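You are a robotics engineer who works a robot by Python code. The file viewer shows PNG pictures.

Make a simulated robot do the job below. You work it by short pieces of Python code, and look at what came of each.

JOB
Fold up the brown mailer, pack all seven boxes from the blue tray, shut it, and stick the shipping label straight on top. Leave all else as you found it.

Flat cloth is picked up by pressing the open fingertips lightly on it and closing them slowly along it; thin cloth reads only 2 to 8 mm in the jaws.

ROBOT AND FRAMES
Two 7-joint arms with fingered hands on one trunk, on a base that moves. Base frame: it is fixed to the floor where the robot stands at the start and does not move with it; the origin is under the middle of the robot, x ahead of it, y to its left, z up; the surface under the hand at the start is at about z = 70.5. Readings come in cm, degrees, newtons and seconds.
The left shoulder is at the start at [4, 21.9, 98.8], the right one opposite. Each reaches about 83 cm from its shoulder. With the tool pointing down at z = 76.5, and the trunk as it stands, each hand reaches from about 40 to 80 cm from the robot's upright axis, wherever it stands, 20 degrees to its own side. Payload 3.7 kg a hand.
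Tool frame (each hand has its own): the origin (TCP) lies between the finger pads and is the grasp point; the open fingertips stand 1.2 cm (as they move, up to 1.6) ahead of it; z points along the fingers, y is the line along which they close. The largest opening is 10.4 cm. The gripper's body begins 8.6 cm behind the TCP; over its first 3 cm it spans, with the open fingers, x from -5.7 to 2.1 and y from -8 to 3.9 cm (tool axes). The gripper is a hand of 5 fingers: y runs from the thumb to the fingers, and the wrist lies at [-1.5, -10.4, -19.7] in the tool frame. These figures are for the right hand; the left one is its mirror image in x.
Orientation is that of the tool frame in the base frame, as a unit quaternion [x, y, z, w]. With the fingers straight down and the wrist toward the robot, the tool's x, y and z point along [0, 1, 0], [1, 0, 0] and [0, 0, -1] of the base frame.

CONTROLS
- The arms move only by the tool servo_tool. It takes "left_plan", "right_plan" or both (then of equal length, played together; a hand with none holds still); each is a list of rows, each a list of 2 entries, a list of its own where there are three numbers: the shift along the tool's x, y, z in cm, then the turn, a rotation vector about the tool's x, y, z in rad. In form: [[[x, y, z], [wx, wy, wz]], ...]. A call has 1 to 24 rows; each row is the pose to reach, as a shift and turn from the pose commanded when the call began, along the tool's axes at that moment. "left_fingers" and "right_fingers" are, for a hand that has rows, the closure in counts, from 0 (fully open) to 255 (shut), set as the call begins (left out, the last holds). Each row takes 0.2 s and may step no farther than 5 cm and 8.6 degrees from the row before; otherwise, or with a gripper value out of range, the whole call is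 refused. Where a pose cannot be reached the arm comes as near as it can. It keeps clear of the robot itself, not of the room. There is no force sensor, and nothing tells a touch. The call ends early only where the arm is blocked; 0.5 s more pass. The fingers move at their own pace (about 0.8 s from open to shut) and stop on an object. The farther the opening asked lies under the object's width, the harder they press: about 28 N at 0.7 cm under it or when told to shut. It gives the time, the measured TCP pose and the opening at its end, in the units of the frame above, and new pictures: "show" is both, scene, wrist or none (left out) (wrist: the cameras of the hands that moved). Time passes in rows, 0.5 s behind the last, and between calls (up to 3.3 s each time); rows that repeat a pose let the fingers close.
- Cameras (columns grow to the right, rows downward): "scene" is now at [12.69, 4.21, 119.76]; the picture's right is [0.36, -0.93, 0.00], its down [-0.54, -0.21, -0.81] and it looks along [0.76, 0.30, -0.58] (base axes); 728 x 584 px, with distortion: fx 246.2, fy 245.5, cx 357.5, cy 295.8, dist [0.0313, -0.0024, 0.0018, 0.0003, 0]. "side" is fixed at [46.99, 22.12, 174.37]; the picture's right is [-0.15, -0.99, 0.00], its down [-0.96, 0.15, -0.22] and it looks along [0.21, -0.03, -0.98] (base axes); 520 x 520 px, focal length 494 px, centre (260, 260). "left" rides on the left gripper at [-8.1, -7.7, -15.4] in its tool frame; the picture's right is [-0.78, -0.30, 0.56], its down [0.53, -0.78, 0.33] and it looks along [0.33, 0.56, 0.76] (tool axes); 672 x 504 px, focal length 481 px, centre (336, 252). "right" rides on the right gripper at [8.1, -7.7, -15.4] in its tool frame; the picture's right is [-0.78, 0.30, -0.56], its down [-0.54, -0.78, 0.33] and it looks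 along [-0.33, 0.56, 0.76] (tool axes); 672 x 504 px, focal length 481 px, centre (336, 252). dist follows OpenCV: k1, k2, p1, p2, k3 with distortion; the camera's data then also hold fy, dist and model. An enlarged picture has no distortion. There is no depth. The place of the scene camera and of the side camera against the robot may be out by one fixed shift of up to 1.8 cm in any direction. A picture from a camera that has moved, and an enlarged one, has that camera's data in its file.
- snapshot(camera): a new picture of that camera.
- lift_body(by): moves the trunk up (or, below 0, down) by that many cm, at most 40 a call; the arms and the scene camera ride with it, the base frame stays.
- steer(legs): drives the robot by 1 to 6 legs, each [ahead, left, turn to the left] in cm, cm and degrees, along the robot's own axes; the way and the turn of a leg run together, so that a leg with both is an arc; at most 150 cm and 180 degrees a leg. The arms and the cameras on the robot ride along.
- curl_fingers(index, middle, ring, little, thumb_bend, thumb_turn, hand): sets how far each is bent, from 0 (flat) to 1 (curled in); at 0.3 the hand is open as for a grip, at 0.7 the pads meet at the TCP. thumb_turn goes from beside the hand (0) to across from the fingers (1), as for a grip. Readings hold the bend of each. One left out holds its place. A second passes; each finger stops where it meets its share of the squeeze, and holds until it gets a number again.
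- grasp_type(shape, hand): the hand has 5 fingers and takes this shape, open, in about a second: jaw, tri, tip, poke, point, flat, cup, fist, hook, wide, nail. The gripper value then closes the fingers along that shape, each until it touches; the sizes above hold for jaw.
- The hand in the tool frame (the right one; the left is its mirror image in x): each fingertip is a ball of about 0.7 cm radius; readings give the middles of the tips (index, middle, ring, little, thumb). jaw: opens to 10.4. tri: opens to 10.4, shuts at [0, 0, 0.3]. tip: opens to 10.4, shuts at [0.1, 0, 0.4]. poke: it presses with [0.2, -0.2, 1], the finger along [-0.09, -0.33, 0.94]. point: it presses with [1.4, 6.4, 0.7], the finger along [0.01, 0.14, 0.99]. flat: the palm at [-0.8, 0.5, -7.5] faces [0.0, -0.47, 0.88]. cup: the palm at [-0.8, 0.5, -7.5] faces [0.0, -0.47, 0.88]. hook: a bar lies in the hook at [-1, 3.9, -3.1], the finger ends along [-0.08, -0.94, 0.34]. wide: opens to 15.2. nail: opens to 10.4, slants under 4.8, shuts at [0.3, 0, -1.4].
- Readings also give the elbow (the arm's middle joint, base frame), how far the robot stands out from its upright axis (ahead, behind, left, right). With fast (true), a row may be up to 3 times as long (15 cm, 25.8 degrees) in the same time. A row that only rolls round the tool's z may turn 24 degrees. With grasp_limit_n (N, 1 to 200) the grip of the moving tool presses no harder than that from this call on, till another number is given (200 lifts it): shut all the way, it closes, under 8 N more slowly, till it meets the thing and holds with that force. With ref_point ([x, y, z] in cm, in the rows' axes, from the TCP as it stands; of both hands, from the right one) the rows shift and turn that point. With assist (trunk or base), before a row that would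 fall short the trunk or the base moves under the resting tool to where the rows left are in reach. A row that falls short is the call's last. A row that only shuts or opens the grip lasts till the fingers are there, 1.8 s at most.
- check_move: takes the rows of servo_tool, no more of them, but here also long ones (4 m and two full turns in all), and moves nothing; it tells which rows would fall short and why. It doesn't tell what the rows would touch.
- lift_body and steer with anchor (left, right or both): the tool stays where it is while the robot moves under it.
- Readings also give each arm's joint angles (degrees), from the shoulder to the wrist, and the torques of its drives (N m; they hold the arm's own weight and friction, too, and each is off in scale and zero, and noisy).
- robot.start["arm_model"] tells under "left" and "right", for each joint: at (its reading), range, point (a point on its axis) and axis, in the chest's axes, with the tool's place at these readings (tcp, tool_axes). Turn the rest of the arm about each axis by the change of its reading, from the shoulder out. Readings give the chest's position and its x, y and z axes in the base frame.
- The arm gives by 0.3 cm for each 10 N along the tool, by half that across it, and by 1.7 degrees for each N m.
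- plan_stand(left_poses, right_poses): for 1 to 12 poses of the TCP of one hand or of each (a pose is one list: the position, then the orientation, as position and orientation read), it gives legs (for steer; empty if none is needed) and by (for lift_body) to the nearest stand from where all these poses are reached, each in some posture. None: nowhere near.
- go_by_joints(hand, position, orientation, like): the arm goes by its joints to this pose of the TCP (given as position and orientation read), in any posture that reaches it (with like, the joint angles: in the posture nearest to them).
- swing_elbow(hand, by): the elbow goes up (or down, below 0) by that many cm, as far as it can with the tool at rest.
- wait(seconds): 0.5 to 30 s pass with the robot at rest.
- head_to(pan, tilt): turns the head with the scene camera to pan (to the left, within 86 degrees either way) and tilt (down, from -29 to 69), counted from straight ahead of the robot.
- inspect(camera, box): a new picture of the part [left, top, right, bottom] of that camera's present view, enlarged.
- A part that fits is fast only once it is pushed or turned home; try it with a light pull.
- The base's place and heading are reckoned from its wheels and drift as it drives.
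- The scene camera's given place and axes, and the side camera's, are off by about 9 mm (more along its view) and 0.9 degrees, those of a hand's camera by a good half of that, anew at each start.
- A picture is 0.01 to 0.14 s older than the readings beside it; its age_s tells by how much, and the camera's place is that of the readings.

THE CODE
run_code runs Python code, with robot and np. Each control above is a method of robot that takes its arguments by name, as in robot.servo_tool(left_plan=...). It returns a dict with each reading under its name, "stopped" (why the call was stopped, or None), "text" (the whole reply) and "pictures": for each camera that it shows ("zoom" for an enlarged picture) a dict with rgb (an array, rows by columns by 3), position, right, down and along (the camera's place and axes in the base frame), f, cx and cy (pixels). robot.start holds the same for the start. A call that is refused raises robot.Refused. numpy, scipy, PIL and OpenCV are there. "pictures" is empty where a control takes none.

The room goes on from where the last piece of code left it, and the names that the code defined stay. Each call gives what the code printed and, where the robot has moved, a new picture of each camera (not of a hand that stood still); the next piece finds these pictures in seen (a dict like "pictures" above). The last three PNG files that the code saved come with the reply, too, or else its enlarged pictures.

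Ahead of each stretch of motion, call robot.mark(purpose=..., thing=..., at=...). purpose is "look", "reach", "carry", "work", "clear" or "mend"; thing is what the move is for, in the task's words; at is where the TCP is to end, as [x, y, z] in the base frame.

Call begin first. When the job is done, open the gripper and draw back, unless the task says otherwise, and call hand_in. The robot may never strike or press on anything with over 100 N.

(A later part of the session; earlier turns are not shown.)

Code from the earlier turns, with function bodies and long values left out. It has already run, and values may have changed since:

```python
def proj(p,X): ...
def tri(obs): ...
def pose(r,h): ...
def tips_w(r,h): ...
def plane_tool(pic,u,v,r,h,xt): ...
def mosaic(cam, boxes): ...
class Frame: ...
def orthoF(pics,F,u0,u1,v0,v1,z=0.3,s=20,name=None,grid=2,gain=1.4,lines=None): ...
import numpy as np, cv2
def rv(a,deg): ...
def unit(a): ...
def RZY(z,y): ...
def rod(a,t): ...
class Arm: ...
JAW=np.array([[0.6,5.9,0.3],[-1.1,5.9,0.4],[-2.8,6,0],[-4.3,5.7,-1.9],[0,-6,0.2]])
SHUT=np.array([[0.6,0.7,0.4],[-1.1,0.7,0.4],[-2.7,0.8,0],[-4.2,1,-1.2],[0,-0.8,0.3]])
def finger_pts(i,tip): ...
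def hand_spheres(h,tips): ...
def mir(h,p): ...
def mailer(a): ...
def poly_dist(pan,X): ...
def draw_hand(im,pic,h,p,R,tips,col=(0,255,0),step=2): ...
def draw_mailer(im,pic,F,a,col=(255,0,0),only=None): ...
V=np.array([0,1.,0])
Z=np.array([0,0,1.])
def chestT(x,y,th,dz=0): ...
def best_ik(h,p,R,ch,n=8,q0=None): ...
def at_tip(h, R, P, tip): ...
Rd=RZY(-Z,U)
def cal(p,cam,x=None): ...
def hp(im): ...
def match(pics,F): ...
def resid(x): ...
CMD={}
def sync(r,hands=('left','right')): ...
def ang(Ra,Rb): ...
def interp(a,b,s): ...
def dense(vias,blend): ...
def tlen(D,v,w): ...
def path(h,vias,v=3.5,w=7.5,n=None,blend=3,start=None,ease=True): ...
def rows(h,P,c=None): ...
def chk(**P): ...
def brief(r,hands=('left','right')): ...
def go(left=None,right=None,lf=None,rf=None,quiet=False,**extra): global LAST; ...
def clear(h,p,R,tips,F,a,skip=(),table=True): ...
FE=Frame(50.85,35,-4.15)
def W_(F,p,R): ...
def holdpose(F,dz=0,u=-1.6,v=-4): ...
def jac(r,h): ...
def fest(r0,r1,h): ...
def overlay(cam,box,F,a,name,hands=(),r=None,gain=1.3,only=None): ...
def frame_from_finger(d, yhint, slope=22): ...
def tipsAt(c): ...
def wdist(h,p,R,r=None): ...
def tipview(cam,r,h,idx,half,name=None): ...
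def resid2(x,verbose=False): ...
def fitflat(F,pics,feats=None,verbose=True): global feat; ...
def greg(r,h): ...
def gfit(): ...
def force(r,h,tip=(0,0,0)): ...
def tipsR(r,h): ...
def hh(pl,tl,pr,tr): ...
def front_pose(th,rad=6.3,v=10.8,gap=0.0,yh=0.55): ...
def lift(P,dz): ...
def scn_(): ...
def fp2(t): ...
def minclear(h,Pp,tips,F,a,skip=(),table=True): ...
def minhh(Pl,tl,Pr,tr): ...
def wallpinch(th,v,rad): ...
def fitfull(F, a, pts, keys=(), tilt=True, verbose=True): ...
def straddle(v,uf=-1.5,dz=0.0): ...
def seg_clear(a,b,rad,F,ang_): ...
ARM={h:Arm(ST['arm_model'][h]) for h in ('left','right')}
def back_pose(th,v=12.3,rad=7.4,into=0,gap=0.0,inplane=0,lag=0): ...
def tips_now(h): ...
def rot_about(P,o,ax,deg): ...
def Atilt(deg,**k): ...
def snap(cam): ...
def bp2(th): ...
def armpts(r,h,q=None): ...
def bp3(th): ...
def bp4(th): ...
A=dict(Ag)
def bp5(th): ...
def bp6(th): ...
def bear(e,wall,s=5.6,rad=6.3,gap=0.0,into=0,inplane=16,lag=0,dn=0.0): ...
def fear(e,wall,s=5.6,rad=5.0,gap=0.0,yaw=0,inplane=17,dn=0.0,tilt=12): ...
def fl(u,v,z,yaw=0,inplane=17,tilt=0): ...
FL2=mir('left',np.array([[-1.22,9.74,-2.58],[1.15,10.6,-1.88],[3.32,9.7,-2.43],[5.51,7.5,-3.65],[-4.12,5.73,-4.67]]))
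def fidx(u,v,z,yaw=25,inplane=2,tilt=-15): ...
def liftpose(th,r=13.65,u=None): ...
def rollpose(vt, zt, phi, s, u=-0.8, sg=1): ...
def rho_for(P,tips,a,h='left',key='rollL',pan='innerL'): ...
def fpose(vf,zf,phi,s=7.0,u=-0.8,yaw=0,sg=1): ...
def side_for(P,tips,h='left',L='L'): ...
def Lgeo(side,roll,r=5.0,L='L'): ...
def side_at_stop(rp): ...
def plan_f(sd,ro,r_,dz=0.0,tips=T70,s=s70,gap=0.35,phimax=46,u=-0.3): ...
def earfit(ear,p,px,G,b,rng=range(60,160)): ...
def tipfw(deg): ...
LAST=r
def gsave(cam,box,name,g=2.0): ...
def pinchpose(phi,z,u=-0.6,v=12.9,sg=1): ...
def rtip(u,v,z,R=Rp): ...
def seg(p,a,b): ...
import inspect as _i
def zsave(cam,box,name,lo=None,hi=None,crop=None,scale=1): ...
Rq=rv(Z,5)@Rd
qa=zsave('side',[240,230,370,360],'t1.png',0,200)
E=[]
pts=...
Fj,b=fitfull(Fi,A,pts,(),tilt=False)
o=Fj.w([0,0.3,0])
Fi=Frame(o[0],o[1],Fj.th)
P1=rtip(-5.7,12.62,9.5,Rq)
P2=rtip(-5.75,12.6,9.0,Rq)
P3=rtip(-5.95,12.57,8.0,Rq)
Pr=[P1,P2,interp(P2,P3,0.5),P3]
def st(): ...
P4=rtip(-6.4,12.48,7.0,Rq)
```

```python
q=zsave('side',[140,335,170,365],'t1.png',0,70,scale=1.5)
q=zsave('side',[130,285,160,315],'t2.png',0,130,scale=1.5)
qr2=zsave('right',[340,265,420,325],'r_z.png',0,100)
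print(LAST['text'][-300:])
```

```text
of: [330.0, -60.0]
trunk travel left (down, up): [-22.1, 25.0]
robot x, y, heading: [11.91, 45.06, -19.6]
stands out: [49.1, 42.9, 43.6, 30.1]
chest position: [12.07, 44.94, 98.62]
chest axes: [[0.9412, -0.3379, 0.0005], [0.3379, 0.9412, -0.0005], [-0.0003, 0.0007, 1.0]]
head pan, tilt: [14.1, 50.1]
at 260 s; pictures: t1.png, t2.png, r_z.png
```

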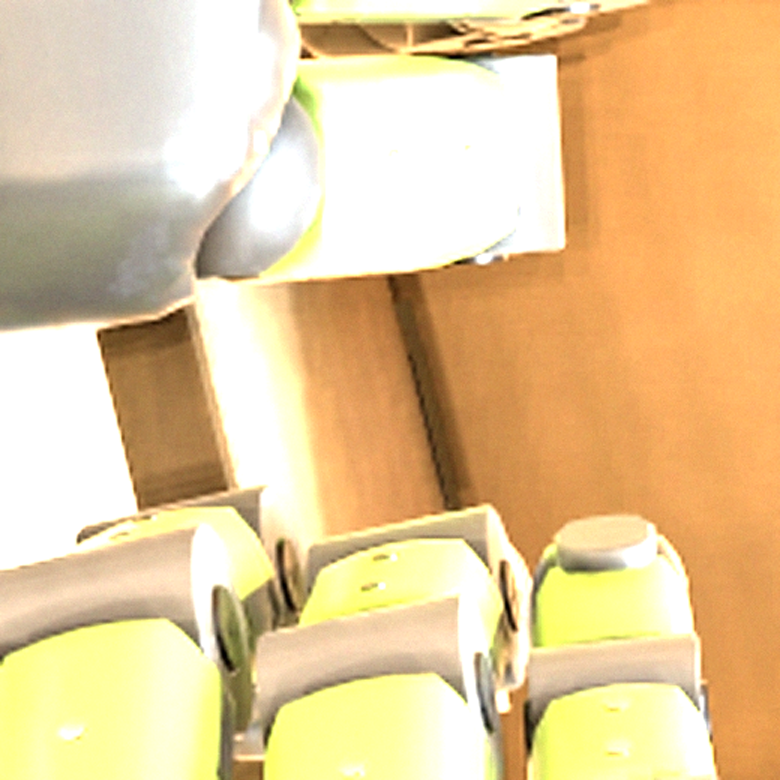

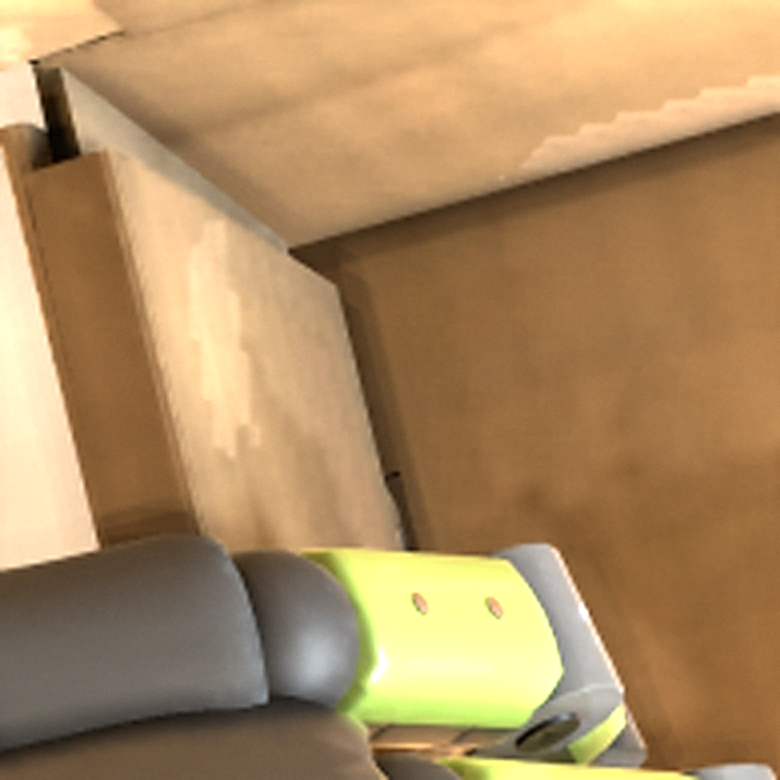

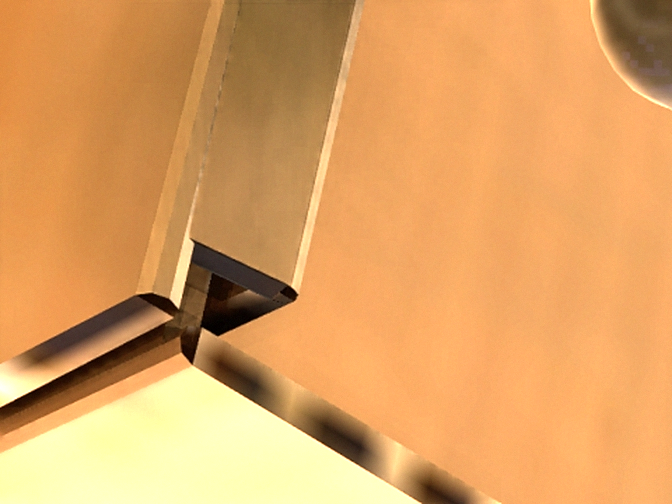

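```python
P5=rtip(-6.65,12.62,6.5,Rq)
r=go(right=[P5],quiet=True); st()
r=go(left=[CMD['left']],lf=205); st()
q=zsave('side',[115,275,202,362],'s_z.png',0,130)
qr2=zsave('right',[340,265,420,325],'r_z.png',0,100)
```

```text
TEXT: ["right joints allow a turn about the tool's z of: [320.0, -60.0]"]
right tips [[-6.31, 14.19, 8.74], [-6.05, 12.49, 8.79], [-6.28, 10.98, 9.05]]
left tips [[-1.87, 12.16, 1.6], [-0.15, 12.24, 1.4], [1.53, 12.09, 1.86], [3.05, 11.79, 3.06], [-0.97, 14.22, 1.42]]
[-4.99 -2.24 35.76] [ 0.38  0.19 -4.11]
TEXT: ["left joints allow a turn about the tool's z of: [170.0, -90.0]"]
left p [56.78 43.09 72.51] err [-0.09 -0.03  0.36] rot [-0.  -0.4 -0.1] w 2.19 
   q [25.5, 27.9, -13.3, 112.8, 69.3, -91.2, -33.8] tau [14.48, 4.26, 3.86, 2.79, -0.29, 0.53, -0.08] 
   tips [[-0.63, 1.8, 0.4], [1.04, 1.73, 0.38], [2.71, 1.85, 0.09], [4.3, 1.92, -1.2], [-0.01, -1.78, 0.31]] [0.62, 0.63, 0.62, 0.62, 0.62, 1.0]
t 265.4 stopped None chest [11.78, 44.95, 98.63]
right tips [[-6.31, 14.32, 9.05], [-6.82, 12.78, 8.86], [-6.29, 11.1, 9.35]]
left tips [[-1.83, 11.69, 1.86], [-0.17, 11.54, 1.88], [1.47, 11.23, 2.2], [3.05, 11.12, 3.5], [-0.73, 15.13, 1.45]]
[-4.26 -2.62 37.8 ] [-2.82 -0.91  2.15]
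at 266 s; pictures: scene, left, side, s_z.png, r_z.png
```

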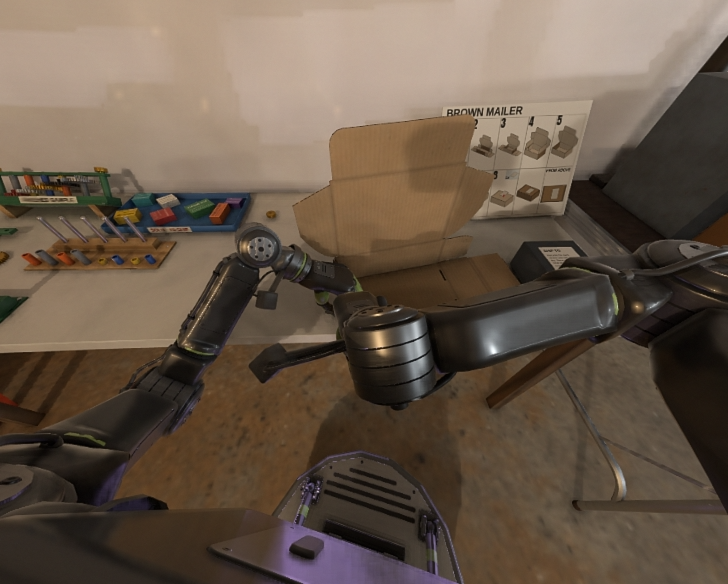

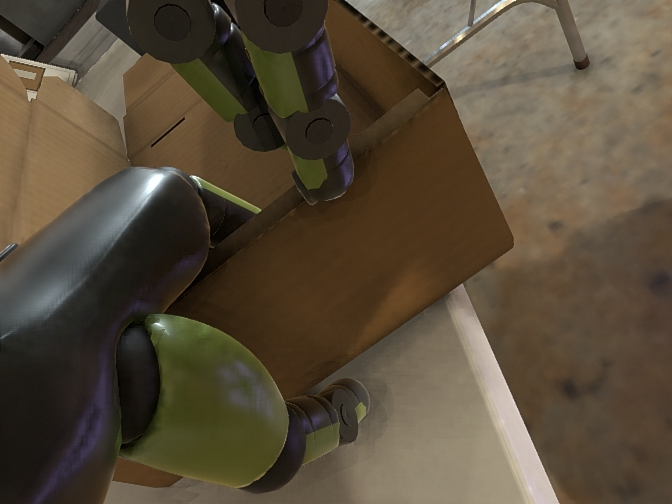

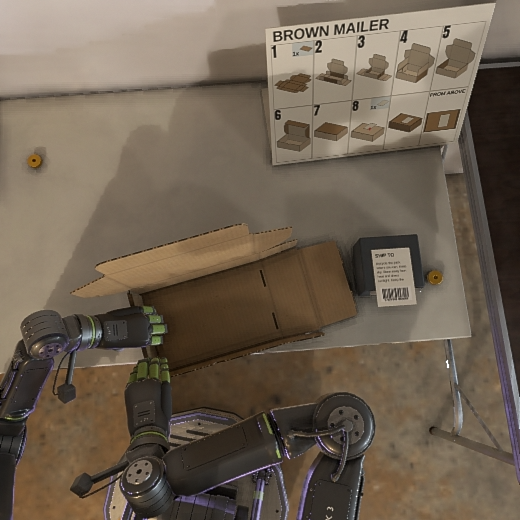

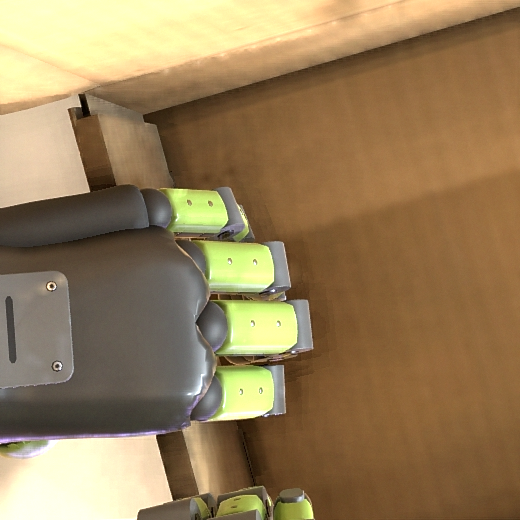

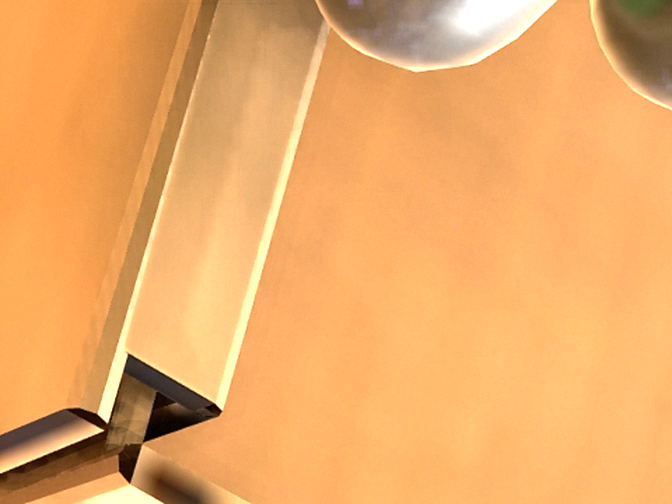

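```python
P6=rtip(-6.3,12.65,7.9,Rq); P7=rtip(-6.0,12.7,9.0,Rq); P8=rtip(-6.5,12.0,11.0,Rq)
robot.mark(purpose='clear',thing='left wall of the mailer',at=list(np.round(P8[0],1)))
r=go(right=[interp(P5,P6,0.5),P6,interp(P6,P7,0.5),P7,interp(P7,P8,0.4),P8]); st()
q=zsave('side',[115,275,202,362],'s_z.png',0,130)
qr2=zsave('right',[300,200,460,320],'r_z.png',0,100)
```

```text
TEXT: ["right joints allow a turn about the tool's z of: [340.0, -60.0]"]
right p [45.41 41.6  81.75] err [-0.05 -0.03 -0.15] rot [ 0.2 -0.2 -0.1] w 9.66 
   q [88.9, 7.6, -82.3, 126.3, -123.9, 97.7, -90.7] tau [11.18, -1.87, 6.88, -1.94, -0.66, -0.02, 0.05] 
   tips [[0.54, 5.77, 0.32], [-1.08, 5.82, 0.41], [-2.67, 5.92, 0.02], [-4.31, 5.65, -1.94], [-0.02, -5.92, 0.11]] [0.3, 0.31, 0.3, 0.31, 0.35, 0.97]
t 267.8 stopped None chest [12.15, 44.93, 98.31]
right tips [[-6.64, 13.61, 10.95], [-6.63, 11.99, 10.85], [-6.58, 10.4, 11.24]]
left tips [[-1.58, 11.75, 1.54], [0.16, 11.55, 1.56], [1.72, 11.29, 1.86], [3.31, 11.19, 3.15], [-0.49, 15.2, 1.14]]
[-3.14 -0.76  4.2 ] [-1.56 -0.16 -1.34]
at 268 s; pictures: scene, right, side, s_z.png, r_z.png
```

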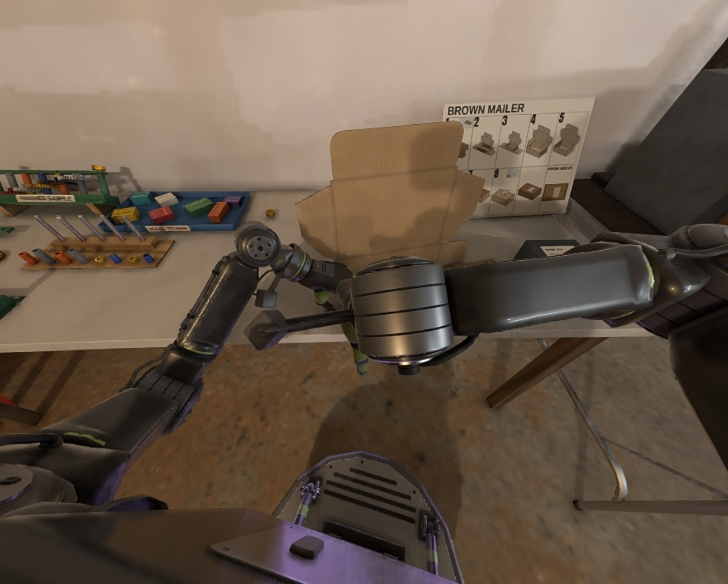

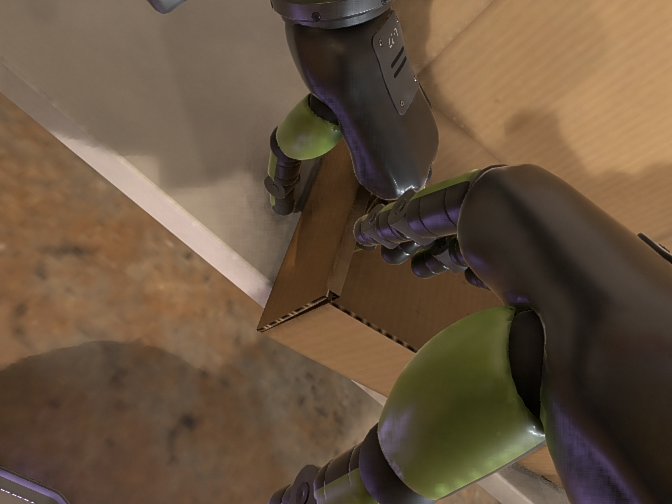

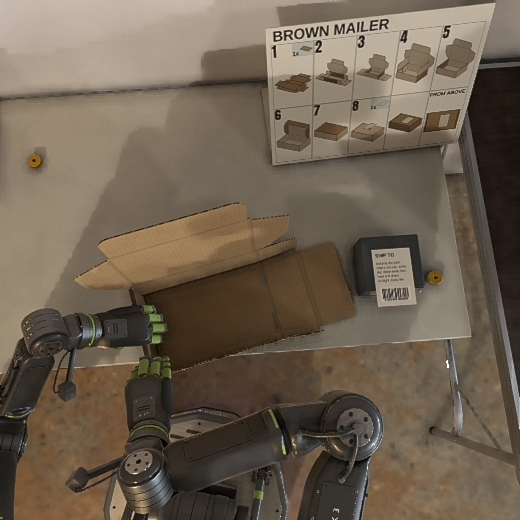

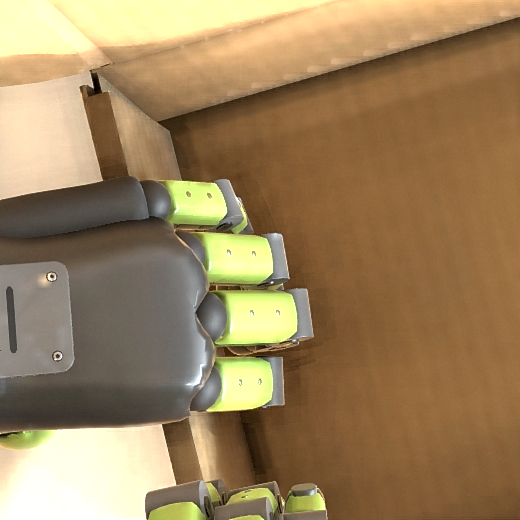

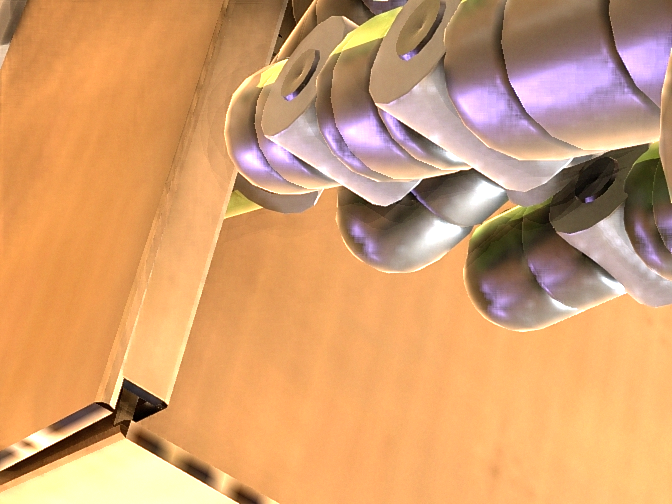

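```python
Mv=np.diag([1.,-1,1]); Mx=np.diag([-1.,1,1])
def mirP(P): return (np.array(P[0])*[1,-1,1], Mv@P[1]@Mx)
def chest(x,y,hd,z=98.57): return (np.array([x,y,z]),rv(Z,hd))
for h in ARM: print(h,ARM[h].rng.tolist())
def holdL(u=0.3,v=4,z=0.1,yaw=-25,pitch=0): return (np.array([u,v,z+1.3]),rv(Z,yaw)@rv(V,-pitch)@Rd)
def ltip(u,v,z,yaw=0): 
    R=rv(Z,yaw)@Rd; return at_tip('left',R,[u,v,z],JAW[1]),R
KEY={'hold':('left',holdL()),'press':('left',ltip(-5.8,-12.7,9.0)),
 'b-5':('right',mirP(bear(-5,86,s=6.6,rad=5.5))),'b90':('right',mirP(bear(90,86,s=6.6,rad=5.5))),'b148':('right',mirP(bear(148,86,s=6.6,rad=5.5))),
 'f-5':('right',mirP(fear(-5,89,s=6.6,rad=5.0))),'f90':('right',mirP(fear(90,89,s=6.6,rad=5.0))),'f148':('right',mirP(fear(148,89,s=6.6,rad=5.0))),
 'l0':('right',mirP(liftpose(-3))),'l80':('right',mirP(liftpose(80))),
 'fp':('right',fpose(24,7.5,51,sg=-1)),'r58':('right',rollpose(14.4,9,58,7,sg=-1)),'r6':('right',rollpose(14.4,4,6,7,sg=-1)),'pinch':('right',pinchpose(8,2.1,sg=-1))}
def evalst(F,ch,keys=KEY):
    out={}
    for k,(h,P) in keys.items():
        e,m,q=best_ik(h,*W_(F,*P),ch,n=5)[0]; out[k]=(round(e,1),round(-m))
    return out
Ft=Frame(64,47,-20)
for st_ in [(11.9,45.1,-19.6),(11.9,45.1,-10),(14,46,0),(16.3,47.9,0)]:
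    print(st_,evalst(Ft,chest(*st_)))
```

```text
left [[-66.0, 170.0], [-23.0, 147.0], [-147.0, 147.0], [2.0, 144.0], [-164.0, 164.0], [-115.0, 115.0], [-172.0, 172.0]]
right [[-66.0, 170.0], [-23.0, 147.0], [-147.0, 147.0], [2.0, 144.0], [-164.0, 164.0], [-115.0, 115.0], [-172.0, 172.0]]
(11.9, 45.1, -19.6) {'hold': (np.float64(0.0), 32), 'press': (np.float64(0.0), 8), 'b-5': (np.float64(0.0), 4), 'b90': (np.float64(0.0), 34), 'b148': (np.float64(0.0), 18), 'f-5': (np.float64(0.0), 22), 'f90': (np.float64(0.0), 39), 'f148': (np.float64(0.0), 41), 'l0': (np.float64(0.0), 35), 'l80': (np.float64(0.0), 31), 'fp': (np.float64(0.0), 50), 'r58': (np.float64(20.3), 4), 'r6': (np.float64(0.0), 34), 'pinch': (np.float64(0.0), 29)}
(11.9, 45.1, -10) {'hold': (np.float64(0.0), 41), 'press': (np.float64(0.0), 15), 'b-5': (np.float64(0.0), 9), 'b90': (np.float64(0.0), 34), 'b148': (np.float64(0.0), 22), 'f-5': (np.float64(0.0), 12), 'f90': (np.float64(0.0), 36), 'f148': (np.float64(0.0), 32), 'l0': (np.float64(0.0), 30), 'l80': (np.float64(0.0), 24), 'fp': (np.float64(0.0), 40), 'r58': (np.float64(0.0), 49), 'r6': (np.float64(0.0), 33), 'pinch': (np.float64(0.0), 51)}
(14, 46, 0) {'hold': (np.float64(0.0), 46), 'press': (np.float64(0.0), 21), 'b-5': (np.float64(0.0), 34), 'b90': (np.float64(0.0), 39), 'b148': (np.float64(0.0), 25), 'f-5': (np.float64(0.0), 10), 'f90': (np.float64(0.0), 26), 'f148': (np.float64(0.0), 21), 'l0': (np.float64(0.0), 27), 'l80': (np.float64(0.0), 15), 'fp': (np.float64(0.0), 44), 'r58': (np.float64(0.0), 36), 'r6': (np.float64(2.2), 4), 'pinch': (np.float64(1.3), 4)}
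(16.3, 47.9, 0) {'hold': (np.float64(0.0), 41), 'press': (np.float64(0.0), 21), 'b-5': (np.float64(0.0), 26), 'b90': (np.float64(0.0), 37), 'b148': (np.float64(0.0), 41), 'f-5': (np.float64(0.0), 13), 'f90': (np.float64(0.0), 12), 'f148': (np.float64(0.0), 18), 'l0': (np.float64(0.0), 27), 'l80': (np.float64(0.0), 13), 'fp': (np.float64(0.0), 42), 'r58': (np.float64(0.0), 32), 'r6': (np.float64(0.0), 31), 'pinch': (np.float64(0.0), 30)}
at 268 s; pictures: none, as the robot has not moved
```

```python
A.update(sideL=90,rollL=180,earFL=90,earBL=90,front=89,back=85.5,sideR=0.5,rollR=0,earFR=-5,earBR=-5,wingR=1,wingL=3,lid=0)
F0=Frame(0,0,0)
def cl(P,tips,a,h='right',lim=1.5,F=F0): 
    return {k:v for k,v in clear(h,*W_(F,*P),tips,F,a).items() if v[0]<lim}
PH=holdL()
print('hold',cl(PH,SHUT,A,'left',3))
for e in [-5,20,45,70,90,110,130,148]:
    P=mirP(bear(e,85.5,s=6.6,rad=5.5)); print('b',e,cl(P,FL2,dict(A,earBR=e)),hh(PH,SHUT,P,FL2), (P[0]+P[1]@FL2[1]).round(1),(P[0]+P[1]@[-1.5,-10.4,-19.7]).round(1))
for e in [-5,20,45,70,90,110,130,148]:
    P=mirP(fear(e,89,s=6.6,rad=5.0)); print('f',e,cl(P,FL2,dict(A,earBR=88,earFR=e)),hh(PH,SHUT,P,FL2), (P[0]+P[1]@FL2[1]).round(1),(P[0]+P[1]@[-1.5,-10.4,-19.7]).round(1))
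```

```text
hold {'base': (0.04, 'index')}
b -5 {'earBR': (-0.35, 'ring'), 'innerR': (1.49, 'little')} (21.4, 'indexP', 'middle') [ 10.5 -19.6   5.5] [ 10.2 -46.1  12.7]
b 20 {'earBR': (0.0, 'middle'), 'innerR': (1.46, 'little')} (20.6, 'indexP', 'middle') [  7.6 -19.6   5.7] [  7.4 -46.1  13. ]
b 45 {'earBR': (0.02, 'middle')} (19.0, 'indexP', 'middle') [  5.  -18.4   5.9] [  4.8 -44.9  13.2]
b 70 {'earBR': (0.04, 'middle')} (16.6, 'indexP', 'middle') [  3.2 -16.1   6. ] [  2.9 -42.7  13.3]
b 90 {'earBR': (0.06, 'middle')} (14.4, 'indexP', 'middle') [  2.5 -13.9   6.1] [  2.2 -40.5  13.4]
b 110 {'earBR': (0.07, 'middle')} (12.1, 'indexP', 'middle') [  2.6 -11.6   6.1] [  2.3 -38.2  13.4]
b 130 {'earBR': (0.07, 'middle')} (10.0, 'indexP', 'middle') [ 3.5 -9.5  6. ] [  3.2 -36.1  13.3]
b 148 {'earBR': (0.07, 'middle')} (8.6, 'indexP', 'middle') [ 4.8 -7.9  5.9] [  4.6 -34.5  13.2]
f -5 {'earFR': (-0.25, 'ring')} (19.2, 'cam', 'index') [-10.2 -19.6   5. ] [-12.6 -46.   12.4]
f 20 {'earFR': (0.06, 'middle'), 'innerR': (0.8, 'little')} (19.4, 'cam', 'index') [ -7.3 -19.6   5.1] [ -9.7 -46.   12.5]
f 45 {'earFR': (0.06, 'middle'), 'innerR': (0.86, 'little'), 'stripR': (1.21, 'little')} (18.9, 'cam', 'index') [ -4.7 -18.4   5.1] [ -7.1 -44.8  12.5]
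f 70 {'earFR': (0.07, 'middle'), 'sideR': (0.91, 'little'), 'stripR': (0.98, 'little'), 'innerR': (1.21, 'little')} (17.4, 'indexP', 'middle') [ -2.8 -16.1   5.2] [ -5.2 -42.6  12.6]
f 90 {'earFR': (0.06, 'middle'), 'sideR': (0.94, 'little')} (15.1, 'indexP', 'middle') [ -2.2 -13.9   5.2] [ -4.6 -40.4  12.6]
f 110 {'earFR': (0.05, 'middle'), 'sideR': (0.96, 'little')} (12.9, 'indexP', 'middle') [ -2.3 -11.6   5.2] [ -4.7 -38.1  12.6]
f 130 {'earFR': (-0.01, 'index'), 'sideR': (0.97, 'little'), 'base': (1.12, 'little')} (11.3, 'indexP', 'middle') [-3.2 -9.5  5.2] [ -5.6 -35.9  12.5]
f 148 {'earFR': (-0.2, 'index'), 'base': (0.95, 'little'), 'sideR': (1.12, 'little')} (10.7, 'indexP', 'middle') [-4.5 -7.9  5.1] [ -6.9 -34.4  12.5]
at 268 s; pictures: none, as the robot has not moved
```

```python
T7=tipsAt(120)
def rgeo(side,roll,r):
    F_,E_=Lgeo(side,roll,r,'R'); return -F_[1],F_[2]
PH=holdL(v=3)
a=dict(A,earBR=88,earFR=88)
print('lift')
for th in [-6,0,8,14,26,40,55,70,80]:
    P=mirP(liftpose(th)); print(th,cl(P,FL2,dict(a,sideR=max(th,0))),(P[0]+P[1]@FL2[0]).round(1),(P[0]+P[1]@[-1.5,-10.4,-19.7]).round(1))
print('push')
for sd,ro,r_,phi in [(31,0,6.8,51),(45,4,6.5,54),(60,8,6.2,56),(75,12,6,58),(90,15,5.8,58),(90,30,5.7,54),(90,45,5.7,45),(90,60,5.7,35),(90,75,5.7,24),(90,90,5.7,14),(90,105,5.7,6),(90,120,5.8,4),(90,135,5.9,4)]:
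    vf,zf=rgeo(sd,ro,r_); P=fpose(vf,zf,phi,sg=-1)
    print(sd,ro,phi,(round(vf,1),round(zf,1)),'thumb',(P[0]+P[1]@T7[4]).round(1),cl(P,T7,dict(a,sideR=sd,rollR=ro),lim=0.8),hh(PH,SHUT,P,T7))
print('corner overhang',FE.l(Ft.w([[-8.15,-29.45,0],[-8.65,-13.35,0],[-7.35,-27,0],[-5.8,-12.7,0]])).round(1))
```

```text
lift
-6 {'innerR': (1.0, 'indexM')} [ -7.4 -26.8  -2.1] [-19.3 -50.6  -0.8]
0 {'innerR': (-0.37, 'indexM')} [ -7.4 -27.   -0.7] [-19.3 -50.7   0.6]
8 {'innerR': (-0.08, 'indexM')} [ -7.3 -27.    1.2] [-19.2 -50.7   2.5]
14 {'innerR': (0.02, 'index')} [ -7.3 -26.8   2.6] [-19.2 -50.5   3.9]
26 {'innerR': (0.02, 'index')} [ -6.6 -26.    5.3] [-17.9 -50.    6.3]
40 {'innerR': (0.02, 'index')} [ -5.6 -24.4   8.3] [-15.4 -49.    8.3]
55 {'innerR': (0.02, 'index')} [ -5.  -21.9  10.8] [-13.2 -47.2  10.1]
70 {'innerR': (-0.08, 'middle')} [ -4.5 -18.8  12.7] [-10.9 -44.6  11.4]
80 {'innerR': (-0.53, 'middle'), 'stripR': (1.01, 'ring'), 'sideR': (1.32, 'ring')} [ -4.5 -16.6  13.4] [-10.9 -42.3  12.2]
push
31 0 51 (np.float64(26.9), np.float64(7.3)) thumb [ -0.8 -31.3   2.1] {'innerR': (-0.77, 'middle')} (26.2, 'palm', 'middle')
45 4 54 (np.float64(24.3), np.float64(10.5)) thumb [ -0.8 -28.4   5. ] {'innerR': (-0.64, 'middle')} (22.9, 'cam', 'index')
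60 8 56 (np.float64(20.7), np.float64(12.9)) thumb [ -0.8 -24.6   7.3] {'innerR': (-0.2, 'middle')} (19.2, 'cam', 'index')
75 12 58 (np.float64(16.7), np.float64(14.3)) thumb [ -0.8 -20.4   8.6] {'innerR': (-0.07, 'middle')} (15.5, 'cam', 'index')
90 15 58 (np.float64(12.6), np.float64(14.4)) thumb [ -0.8 -16.4   8.7] {'innerR': (-0.02, 'middle')} (12.3, 'cam', 'index')
90 30 54 (np.float64(11.1), np.float64(14.0)) thumb [ -0.8 -15.2   8.5] {'innerR': (0.0, 'middle')} (11.1, 'palm', 'middle')
90 45 45 (np.float64(9.7), np.float64(13.2)) thumb [ -0.8 -14.6   8.5] {'innerR': (0.02, 'middle'), 'sideR': (0.54, 'thumb'), 'stripR': (0.54, 'thumb')} (9.5, 'palm', 'middle')
90 60 35 (np.float64(8.5), np.float64(12.1)) thumb [ -0.8 -14.2   8.3] {'innerR': (0.03, 'middle'), 'sideR': (0.11, 'thumb'), 'stripR': (0.11, 'thumb')} (8.1, 'palm', 'middle')
90 75 24 (np.float64(7.7), np.float64(10.8)) thumb [ -0.8 -14.    8.2] {'sideR': (-0.15, 'thumb'), 'stripR': (-0.15, 'thumb'), 'innerR': (0.04, 'middle')} (6.9, 'palm', 'middle')
90 90 14 (np.float64(7.2), np.float64(9.3)) thumb [ -0.8 -13.9   7.8] {'sideR': (-0.27, 'thumb'), 'stripR': (-0.22, 'thumb'), 'innerR': (0.06, 'middle'), 'earFR': (0.47, 'thumb')} (5.6, 'palm', 'middleM')
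90 105 6 (np.float64(7.1), np.float64(7.7)) thumb [ -0.8 -14.    7.2] {'sideR': (-0.2, 'thumb'), 'earFR': (0.06, 'thumb'), 'stripR': (0.06, 'thumb'), 'innerR': (0.07, 'middle')} (5.0, 'palm', 'middleM')
90 120 4 (np.float64(7.4), np.float64(6.2)) thumb [ -0.8 -14.2   5.8] {'sideR': (0.05, 'thumb'), 'earFR': (0.07, 'thumb'), 'innerR': (0.11, 'middle'), 'stripR': (0.66, 'thumb')} (5.1, 'palm', 'middleM')
90 135 4 (np.float64(8.0), np.float64(4.7)) thumb [ -0.8 -14.9   4.4] {'innerR': (0.14, 'middle'), 'sideR': (0.69, 'thumb'), 'earFR': (0.71, 'thumb')} (5.7, 'palm', 'middleP')
corner overhang [[ -3.6 -13.2   0. ]
 [  0.3   2.4   0. ]
 [ -2.2 -11.    0. ]
 [  3.2   2.3   0. ]]
at 268 s; pictures: none, as the robot has not moved
```

```python
Ft=Frame(65.2,42,-30)
print(FE.l(Ft.w([[-8.15,-29.45,0],[-8.65,-13.35,0],[-5.8,-12.7,0]])).round(1))
def jlift(sd,ro,r_,phi,u,yaw=0,gap=0):
    vf,zf=rgeo(sd,ro,r_); return fpose(vf+gap*np.sin(np.radians(sd)),zf-gap*np.cos(np.radians(sd)),phi,u=u,yaw=yaw,sg=-1)
for row in [(0,0,6.0,85,-6.4,-8,2.5),(0,0,6.0,85,-6.4,-8,1.0),(10,0,6.0,80,-6.4,-8,0.7),(20,1,6.0,75,-6.2,-8,0.6),(31,2,6.0,69,-5.2,-5,0.5),(45,4,6,63,-3.8,-2,0.3),(60,8,6,60,-2.3,0,0.1),(75,12,6,58,-1.2,0,0)]:
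    P=jlift(*row); print(row,'thumb',(P[0]+P[1]@T7[4]).round(1),cl(P,T7,dict(a,sideR=row[0],rollR=row[1]),lim=2.5,F=Ft),round(wdist('right',*W_(Ft,*P)),1))
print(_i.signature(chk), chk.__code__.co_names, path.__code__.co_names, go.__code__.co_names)
```

```text
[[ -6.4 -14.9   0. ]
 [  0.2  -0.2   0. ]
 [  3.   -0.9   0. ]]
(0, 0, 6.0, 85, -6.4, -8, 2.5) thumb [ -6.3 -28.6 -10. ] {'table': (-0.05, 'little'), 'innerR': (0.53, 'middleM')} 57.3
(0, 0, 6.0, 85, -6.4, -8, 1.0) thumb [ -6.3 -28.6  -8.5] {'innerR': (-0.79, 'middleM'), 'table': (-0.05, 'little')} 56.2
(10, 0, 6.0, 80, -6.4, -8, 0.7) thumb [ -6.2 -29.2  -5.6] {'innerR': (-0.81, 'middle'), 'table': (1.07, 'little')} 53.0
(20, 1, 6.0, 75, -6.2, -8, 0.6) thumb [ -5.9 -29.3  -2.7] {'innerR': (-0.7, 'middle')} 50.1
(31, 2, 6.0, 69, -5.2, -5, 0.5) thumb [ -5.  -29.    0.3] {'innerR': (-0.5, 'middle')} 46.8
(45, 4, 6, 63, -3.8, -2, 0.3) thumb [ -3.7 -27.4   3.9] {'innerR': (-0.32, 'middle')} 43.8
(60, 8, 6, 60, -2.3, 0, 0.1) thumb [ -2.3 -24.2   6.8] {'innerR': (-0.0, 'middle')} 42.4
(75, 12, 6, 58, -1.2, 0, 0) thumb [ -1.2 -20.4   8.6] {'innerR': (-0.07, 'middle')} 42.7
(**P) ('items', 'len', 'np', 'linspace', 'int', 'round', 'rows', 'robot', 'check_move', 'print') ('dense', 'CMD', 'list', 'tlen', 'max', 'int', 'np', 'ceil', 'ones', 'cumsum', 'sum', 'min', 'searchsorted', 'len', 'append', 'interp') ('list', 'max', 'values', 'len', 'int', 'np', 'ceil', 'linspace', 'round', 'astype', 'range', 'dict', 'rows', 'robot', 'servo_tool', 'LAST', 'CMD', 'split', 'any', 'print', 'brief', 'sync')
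at 268 s; pictures: none, as the robot has not moved
```

```python
LIFT=[(0,0,6.0,80,-6.0,20,3.0),(0,0,6.0,80,-6.0,20,1.9),(10,0,6.0,76,-6.0,18,1.5),(20,1,6.0,72,-5.8,14,1.2),(31,2,6.0,68,-5.0,9,0.9),(45,4,6,63,-3.7,4,0.4),(60,8,6,60,-2.3,0,0.1),(75,12,6,58,-1.2,0,0)]
for row in LIFT:
    P=jlift(*row); print(row,'thumb',(P[0]+P[1]@T7[4]).round(1),cl(P,T7,dict(a,sideR=row[0],rollR=row[1]),lim=2.5,F=Ft),round(wdist('right',*W_(Ft,*P)),1))
def rollP(sd,ro,r_,phi,u=-0.8):
    vf,zf=rgeo(sd,ro,r_); return fpose(vf,zf,phi,u=u,sg=-1)
ROLL=[(90,15,5.8,58),(90,30,5.7,54),(90,45,5.7,45),(90,60,5.6,35),(90,75,5.5,24),(90,90,5.45,14),(90,105,5.5,6),(90,120,5.8,4),(90,135,5.9,4)]
BE=lambda e,**k: mirP(bear(e,85.5,**dict(dict(s=6.6,rad=5.5),**k)))
FEa=lambda e,**k: mirP(fear(e,89,**dict(dict(s=6.6,rad=5.2),**k)))
sh=lambda P,d:(P[0]+np.array(d,float),P[1])
seq=[sh(BE(-5),[-12,-4,12]),sh(BE(-5),[0.5,-4,0]),BE(-5),BE(45),BE(90),BE(148),sh(BE(60),[0,-6,0]),sh(FEa(-5),[0,-4,0]),FEa(-5),FEa(45),FEa(90),FEa(148),sh(FEa(60),[0,-10,2]),sh(jlift(*LIFT[0]),[0,-5,3]),jlift(*LIFT[0]),jlift(*LIFT[4]),jlift(*LIFT[7]),rollP(*ROLL[1]),rollP(*ROLL[4]),rollP(*ROLL[7]),pinchpose(8,2.1,sg=-1)]
res=chk(right=[W_(Ft,*P) for P in seq])
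```

```text
(0, 0, 6.0, 80, -6.0, 20, 3.0) thumb [ -6.5 -29.1 -10.4] {'innerR': (0.91, 'middleM'), 'table': (1.41, 'ring')} 50.1
(0, 0, 6.0, 80, -6.0, 20, 1.9) thumb [ -6.5 -29.1  -9.3] {'innerR': (-0.12, 'middleM'), 'table': (1.37, 'ring')} 49.1
(10, 0, 6.0, 76, -6.0, 18, 1.5) thumb [ -6.6 -29.8  -6.3] {'innerR': (-0.12, 'middleM'), 'table': (1.47, 'ring')} 45.9
(20, 1, 6.0, 72, -5.8, 14, 1.2) thumb [ -6.3 -29.8  -3.2] {'innerR': (-0.02, 'middleM')} 43.6
(31, 2, 6.0, 68, -5.0, 9, 0.9) thumb [ -5.4 -29.3   0. ] {'innerR': (0.01, 'middle')} 42.4
(45, 4, 6, 63, -3.7, 4, 0.4) thumb [ -3.9 -27.4   3.8] {'innerR': (-0.13, 'middle')} 41.7
(60, 8, 6, 60, -2.3, 0, 0.1) thumb [ -2.3 -24.2   6.8] {'innerR': (-0.0, 'middle')} 42.4
(75, 12, 6, 58, -1.2, 0, 0) thumb [ -1.2 -20.4   8.6] {'innerR': (-0.07, 'middle')} 42.7
right hand would fall short: row 14, 15, 16, 17, 18, 19, 20, 21 (row 14: joint 7 at its end (1 is at the shoulder); short by 11.5 cm and 82.0 degrees; another posture of the arm reaches the last pose; with assist the robot looks for a place from which the rows are in reach)
right fingertips at the last pose, as now bent (base frame): [[60.5, 36.4, 73.0], [62.0, 35.7, 72.9], [63.4, 34.8, 73.3], [64.5, 33.6, 75.2], [55.2, 26.1, 71.5]]
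at 270 s; pictures: scene, side
```

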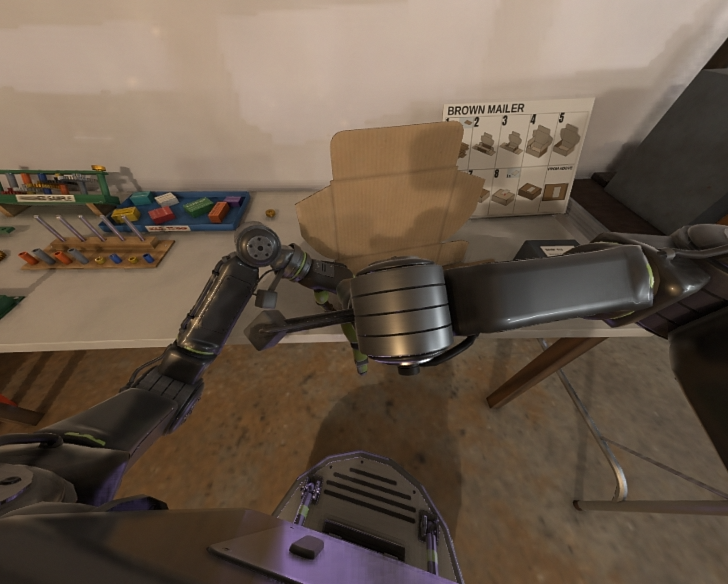

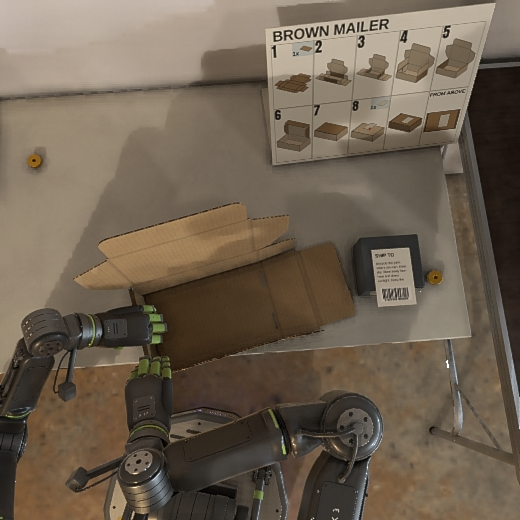

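```python
def track(h,Ps,q0,ch=None,nsub=6,start=None):
    ch=ch or (np.array(LAST['chest position']),np.array(LAST['chest axes']).T); o,Rc=ch
    q=np.array(q0,float); out=[]; prev=start
    for P in Ps:
        for s in (np.linspace(0,1,nsub+1)[1:] if prev is not None else [1]):
            Q=interp(prev,P,s) if prev is not None else P
            q,e,er=ARM[h].ik(Rc.T@(Q[0]-o),Rc.T@Q[1],q)
        prev=P; out.append((q.copy(),e,er))
    return out
seqW=[W_(Ft,*P) for P in seq]
q0=np.array(LAST['right_joint angles'])
for i,(q,e,er) in enumerate(track('right',seqW,q0,start=CMD['right'])): print(i+1,q.round(0),round(e,1),round(er,1))
print()
for i,(q,e,er) in enumerate(track('right',seqW,[40,40,-30,100,60,-80,0])): print(i+1,q.round(0),round(e,1),round(er,1))
print(LAST['left_joint angles'],ARM['right'].at)
```

```text
1 [  32.   47.  -15.  110.  -57.   76. -134.] 0.0 0.0
2 [  42.   32.  -23.   68.  -66.   89. -161.] 0.0 0.0
3 [  42.   29.  -25.   70.  -68.   85. -158.] 0.0 0.0
4 [  33.   32.  -23.   88.  -69.   79. -151.] 0.0 0.0
5 [  32.   29.  -26.   94.  -74.   74. -146.] 0.0 0.0
6 [  39.   21.  -32.   85.  -77.   71. -146.] 0.0 0.0
7 [  28.   37.  -18.   90.  -65.   82. -152.] 0.0 0.0
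8 [  -5.   38.   -1.  126.  -76.   75. -159.] 0.0 0.0
9 [   0.   36.   -9.  126.  -82.   70. -154.] 0.0 0.0
10 [  12.   34.  -15.  116.  -81.   72. -155.] 0.0 0.0
11 [  21.   31.  -24.  110.  -84.   67. -153.] 0.0 0.0
12 [  28.   32.  -40.  112.  -88.   54. -146.] 0.0 0.0
13 [   7.   40.    1.  112.  -71.   83. -160.] 0.0 0.0
14 [  19.   -8.   55.   68.  -88.  111. -168.] 7.4 109.2
15 [  19.   -7.   48.   55.  -88.  106. -168.] 8.2 122.2
16 [  16.   -8.   34.   92.  -88.  101. -168.] 5.9 87.3
17 [  28.    2.    5.   93.  -89.   83. -168.] 4.8 71.1
18 [  32.    6.   -9.   91.  -89.   71. -168.] 4.6 68.9
19 [  61.   26.  -55.   94.  -90.   55. -168.] 2.7 40.5
20 [  78.   22.  -77.   88.  -90.   59. -168.] 2.0 30.5
21 [  71.   27.  -76.   90.  -90.   53. -168.] 2.5 36.8

1 [ 30.  41.  -9. 110. 118. -82.  50.] 0.0 0.0
2 [ 42.  32. -23.  68. 114. -89.  19.] 0.0 0.0
3 [ 42.  29. -25.  71. 112. -85.  22.] 0.0 0.0
4 [ 33.  32. -24.  88. 112. -78.  29.] 0.0 0.0
5 [ 32.  29. -27.  94. 107. -73.  34.] 0.0 0.0
6 [ 39.  21. -32.  85. 103. -71.  34.] 0.0 0.0
7 [ 29.  38. -19.  90. 116. -81.  27.] 0.0 0.0
8 [ -4.  47.  -7. 126. 109. -66.  19.] 0.0 0.0
9 [  2.  43. -15. 127. 101. -63.  25.] 0.0 0.0
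10 [ 14.  39. -19. 116. 102. -66.  24.] 0.0 0.0
11 [ 22.  33. -26. 110.  98. -65.  26.] 0.0 0.0
12 [ 24.  27. -34. 112.  88. -60.  34.] 0.0 0.0
13 [  8.  50.  -8. 113. 117. -73.  16.] 0.0 0.0
14 [  -5.    5.   21.   83.  125.  -87. -103.] 0.0 0.0
15 [  -4.    1.   15.   78.  122.  -85. -111.] 0.0 0.0
16 [  0.  13.   9. 100. 116. -75. -82.] 0.0 0.0
17 [ 24.  15.  -9.  99. 103. -68. -60.] 0.0 0.0
18 [ 29.  14. -18.  97.  97. -62. -56.] 0.0 0.0
19 [ 53.  22. -45.  96.  83. -63. -29.] 0.0 0.0
20 [ 69.  20. -64.  89.  81. -68. -19.] 0.0 0.0
21 [ 62.  25. -64.  92.  82. -61. -25.] 0.0 0.0
[25.8, 28.0, -13.3, 112.8, 69.3, -91.5, -33.5] [  97.84   29.67  -63.32   91.63 -115.23  100.84 -126.44]
at 270 s; pictures: none, as the robot has not moved
```

```python
def fkw(h,q,r=None):
    r=r or LAST; pp,RR,PP,AA=ARM[h].fk(np.array(q,float),True); o=np.array(r['chest position']); Rc=np.array(r['chest axes']).T
    return o+Rc@pp,Rc@RR,o+PP@Rc.T
def ikw(h,P,q0,r=None):
    r=r or LAST; o=np.array(r['chest position']); Rc=np.array(r['chest axes']).T
    return ARM[h].ik(Rc.T@(P[0]-o),Rc.T@P[1],np.array(q0,float))
B=W_(Ft,*sh(BE(-5),[-8,-8,14])); qB=ikw('right',B,[30,41,-9,110,118,-82,50])[0]; print('B',B[0].round(1),qB.round(0))
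for Apos,yaw,pit in [([42,15,92],25,20),([45,10,95],30,45),([48,5,98],20,70)]:
    RA=rv(Z,yaw)@rv([0,1,0],-pit)@Rd; PA=(np.array(Apos,float),RA)
    qA=track('right',[PA],q0,start=CMD['right'])[0][0]; print('A',Apos,qA.round(0))
    for s in np.linspace(0,1,9):
        p,R,PP=fkw('right',qA+(qB-qA)*s); print('  ',p.round(0),R[:,2].round(1),'wrist',PP[5].round(0),'elbow',PP[3].round(0))
```

```text
B [43.4 15.8 93.5] [ 37.  44. -10.  98. 123. -88.  45.]
A [42, 15, 92] [  88.   82.  -67.  136.  -87.   49. -165.]
   [42. 15. 92.] [ 0.3  0.1 -0.9] wrist [ 28.   7. 107.] elbow [ 4. -9. 99.]
   [ 42.  24. 102.] [ 0.2  0.8 -0.5] wrist [ 30.   6. 108.] elbow [ 6. -9. 98.]
   [ 45.  22. 114.] [0.1 0.9 0.3] wrist [ 32.   5. 108.] elbow [ 9. -9. 97.]
   [ 50.  13. 121.] [0.3 0.3 0.9] wrist [ 34.   4. 108.] elbow [11. -9. 95.]
   [ 56.   2. 116.] [ 0.7 -0.4  0.6] wrist [ 36.   3. 107.] elbow [13. -8. 93.]
   [ 60.  -1. 104.] [ 0.8 -0.5 -0.2] wrist [ 38.   1. 106.] elbow [14. -7. 90.]
   [58.  4. 93.] [ 0.6  0.  -0.8] wrist [ 39.  -1. 104.] elbow [15. -6. 87.]
   [52. 12. 90.] [ 0.1  0.7 -0.7] wrist [ 40.  -4. 101.] elbow [16. -5. 84.]
   [43. 16. 94.] [-0.3  0.9 -0.1] wrist [40. -6. 97.] elbow [16. -3. 81.]
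A [45, 10, 95] [  83.   90.  -75.  122.  -37.   23. -168.]
   [45. 11. 99.] [ 0.4  0.8 -0.4] wrist [ 28.  -3. 103.] elbow [-1. -8. 99.]
   [ 49.   9. 108.] [0.5 0.8 0.3] wrist [ 31.  -3. 103.] elbow [ 2. -8. 98.]
   [ 53.   2. 113.] [0.6 0.4 0.7] wrist [ 33.  -2. 104.] elbow [ 5. -9. 97.]
   [ 57.  -5. 110.] [ 0.7 -0.3  0.7] wrist [ 35.  -2. 104.] elbow [ 8. -9. 95.]
   [ 59.  -7. 102.] [ 0.8 -0.6  0.1] wrist [ 37.  -2. 104.] elbow [10. -8. 93.]
   [58. -3. 93.] [ 0.7 -0.4 -0.6] wrist [ 38.  -2. 103.] elbow [12. -8. 90.]
   [55.  5. 89.] [ 0.4  0.2 -0.9] wrist [ 39.  -3. 102.] elbow [14. -6. 87.]
   [50. 12. 89.] [-0.   0.7 -0.7] wrist [ 40.  -4. 100.] elbow [15. -5. 84.]
   [43. 16. 94.] [-0.3  0.9 -0.1] wrist [40. -6. 97.] elbow [16. -3. 81.]
A [48, 5, 98] [ -13.   81.   12.  122. -134.  -17. -142.]
   [48.  5. 98.] [ 0.9  0.3 -0.3] wrist [28. -4. 95.] elbow [-1. -7. 93.]
   [ 46.   1. 107.] [0.8 0.6 0.2] wrist [28. -5. 95.] elbow [-1. -7. 91.]
   [ 43. -10. 111.] [0.5 0.3 0.8] wrist [29. -6. 95.] elbow [-0. -6. 89.]
   [ 41. -22. 107.] [ 0.2 -0.4  0.9] wrist [30. -7. 95.] elbow [ 2. -6. 86.]
   [ 42. -27.  95.] [ 0.1 -1.   0.2] wrist [31. -8. 95.] elbow [ 4. -5. 85.]
   [ 46. -21.  83.] [ 0.1 -0.8 -0.6] wrist [33. -8. 95.] elbow [ 6. -5. 83.]
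   [49. -8. 78.] [ 0.2 -0.1 -1. ] wrist [35. -8. 95.] elbow [ 9. -4. 82.]
   [49.  7. 83.] [ 0.   0.7 -0.7] wrist [37. -7. 96.] elbow [12. -4. 81.]
   [43. 16. 94.] [-0.3  0.9 -0.1] wrist [40. -6. 97.] elbow [16. -3. 81.]
at 270 s; pictures: none, as the robot has not moved
```

```python
def toloc(F,P): return (F.l(P[0]),F.R.T@P[1])
rel=toloc(Fi,CMD['left']); rel=(rel[0]+[0,0,0.1],rel[1]); print(rel[0].round(2))
Fs=[Frame(*(np.array([Fi.o[0],Fi.o[1],Fi.th])*(1-s)+np.array([Ft.o[0],Ft.o[1],Ft.th-1.0])*s)) for s in np.linspace(0,1,6)[1:]]
for F in Fs: print(F.w([[8.15,-29.85,0],[-8.15,-29.85,0]])[:,:2].round(1).tolist())
PLs=path('left',[W_(F,*rel) for F in Fs],v=2.2,w=4.5)
PA=(np.array([41,14,97.]),rv(Z,20)@rv([0,1,0],-15)@Rd)
PRs=path('right',[lift(CMD['right'],5),PA],v=4,n=len(PLs)+2)
PLs=[CMD['left']]*2+PLs
print(len(PLs),len(PRs),minhh(PLs,SHUT,PRs,JAW)); _=chk(left=PLs,right=PRs)
```

```text
[-0.86 13.44  1.75]
[[68.0, 2.3], [51.7, 2.6]]
[[65.2, 4.0], [49.1, 6.4]]
[[62.4, 6.2], [46.7, 10.7]]
[[59.6, 8.9], [44.6, 15.5]]
[[56.8, 12.2], [42.8, 20.6]]
12 12 (3.2, 'palm', 'index', 0)
every row is in reach
left fingertips at the last pose, as now bent (base frame): [[69.7, 52.9, 72.2], [71.0, 51.8, 72.2], [72.3, 50.9, 72.5], [73.6, 49.9, 73.8], [72.4, 55.3, 71.8]]
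right fingertips at the last pose, as now bent (base frame): [[46.0, 16.4, 98.0], [46.7, 14.9, 97.9], [47.1, 13.3, 98.3], [47.0, 11.6, 100.1], [35.5, 12.0, 95.1]]
at 273 s; pictures: scene, side
```

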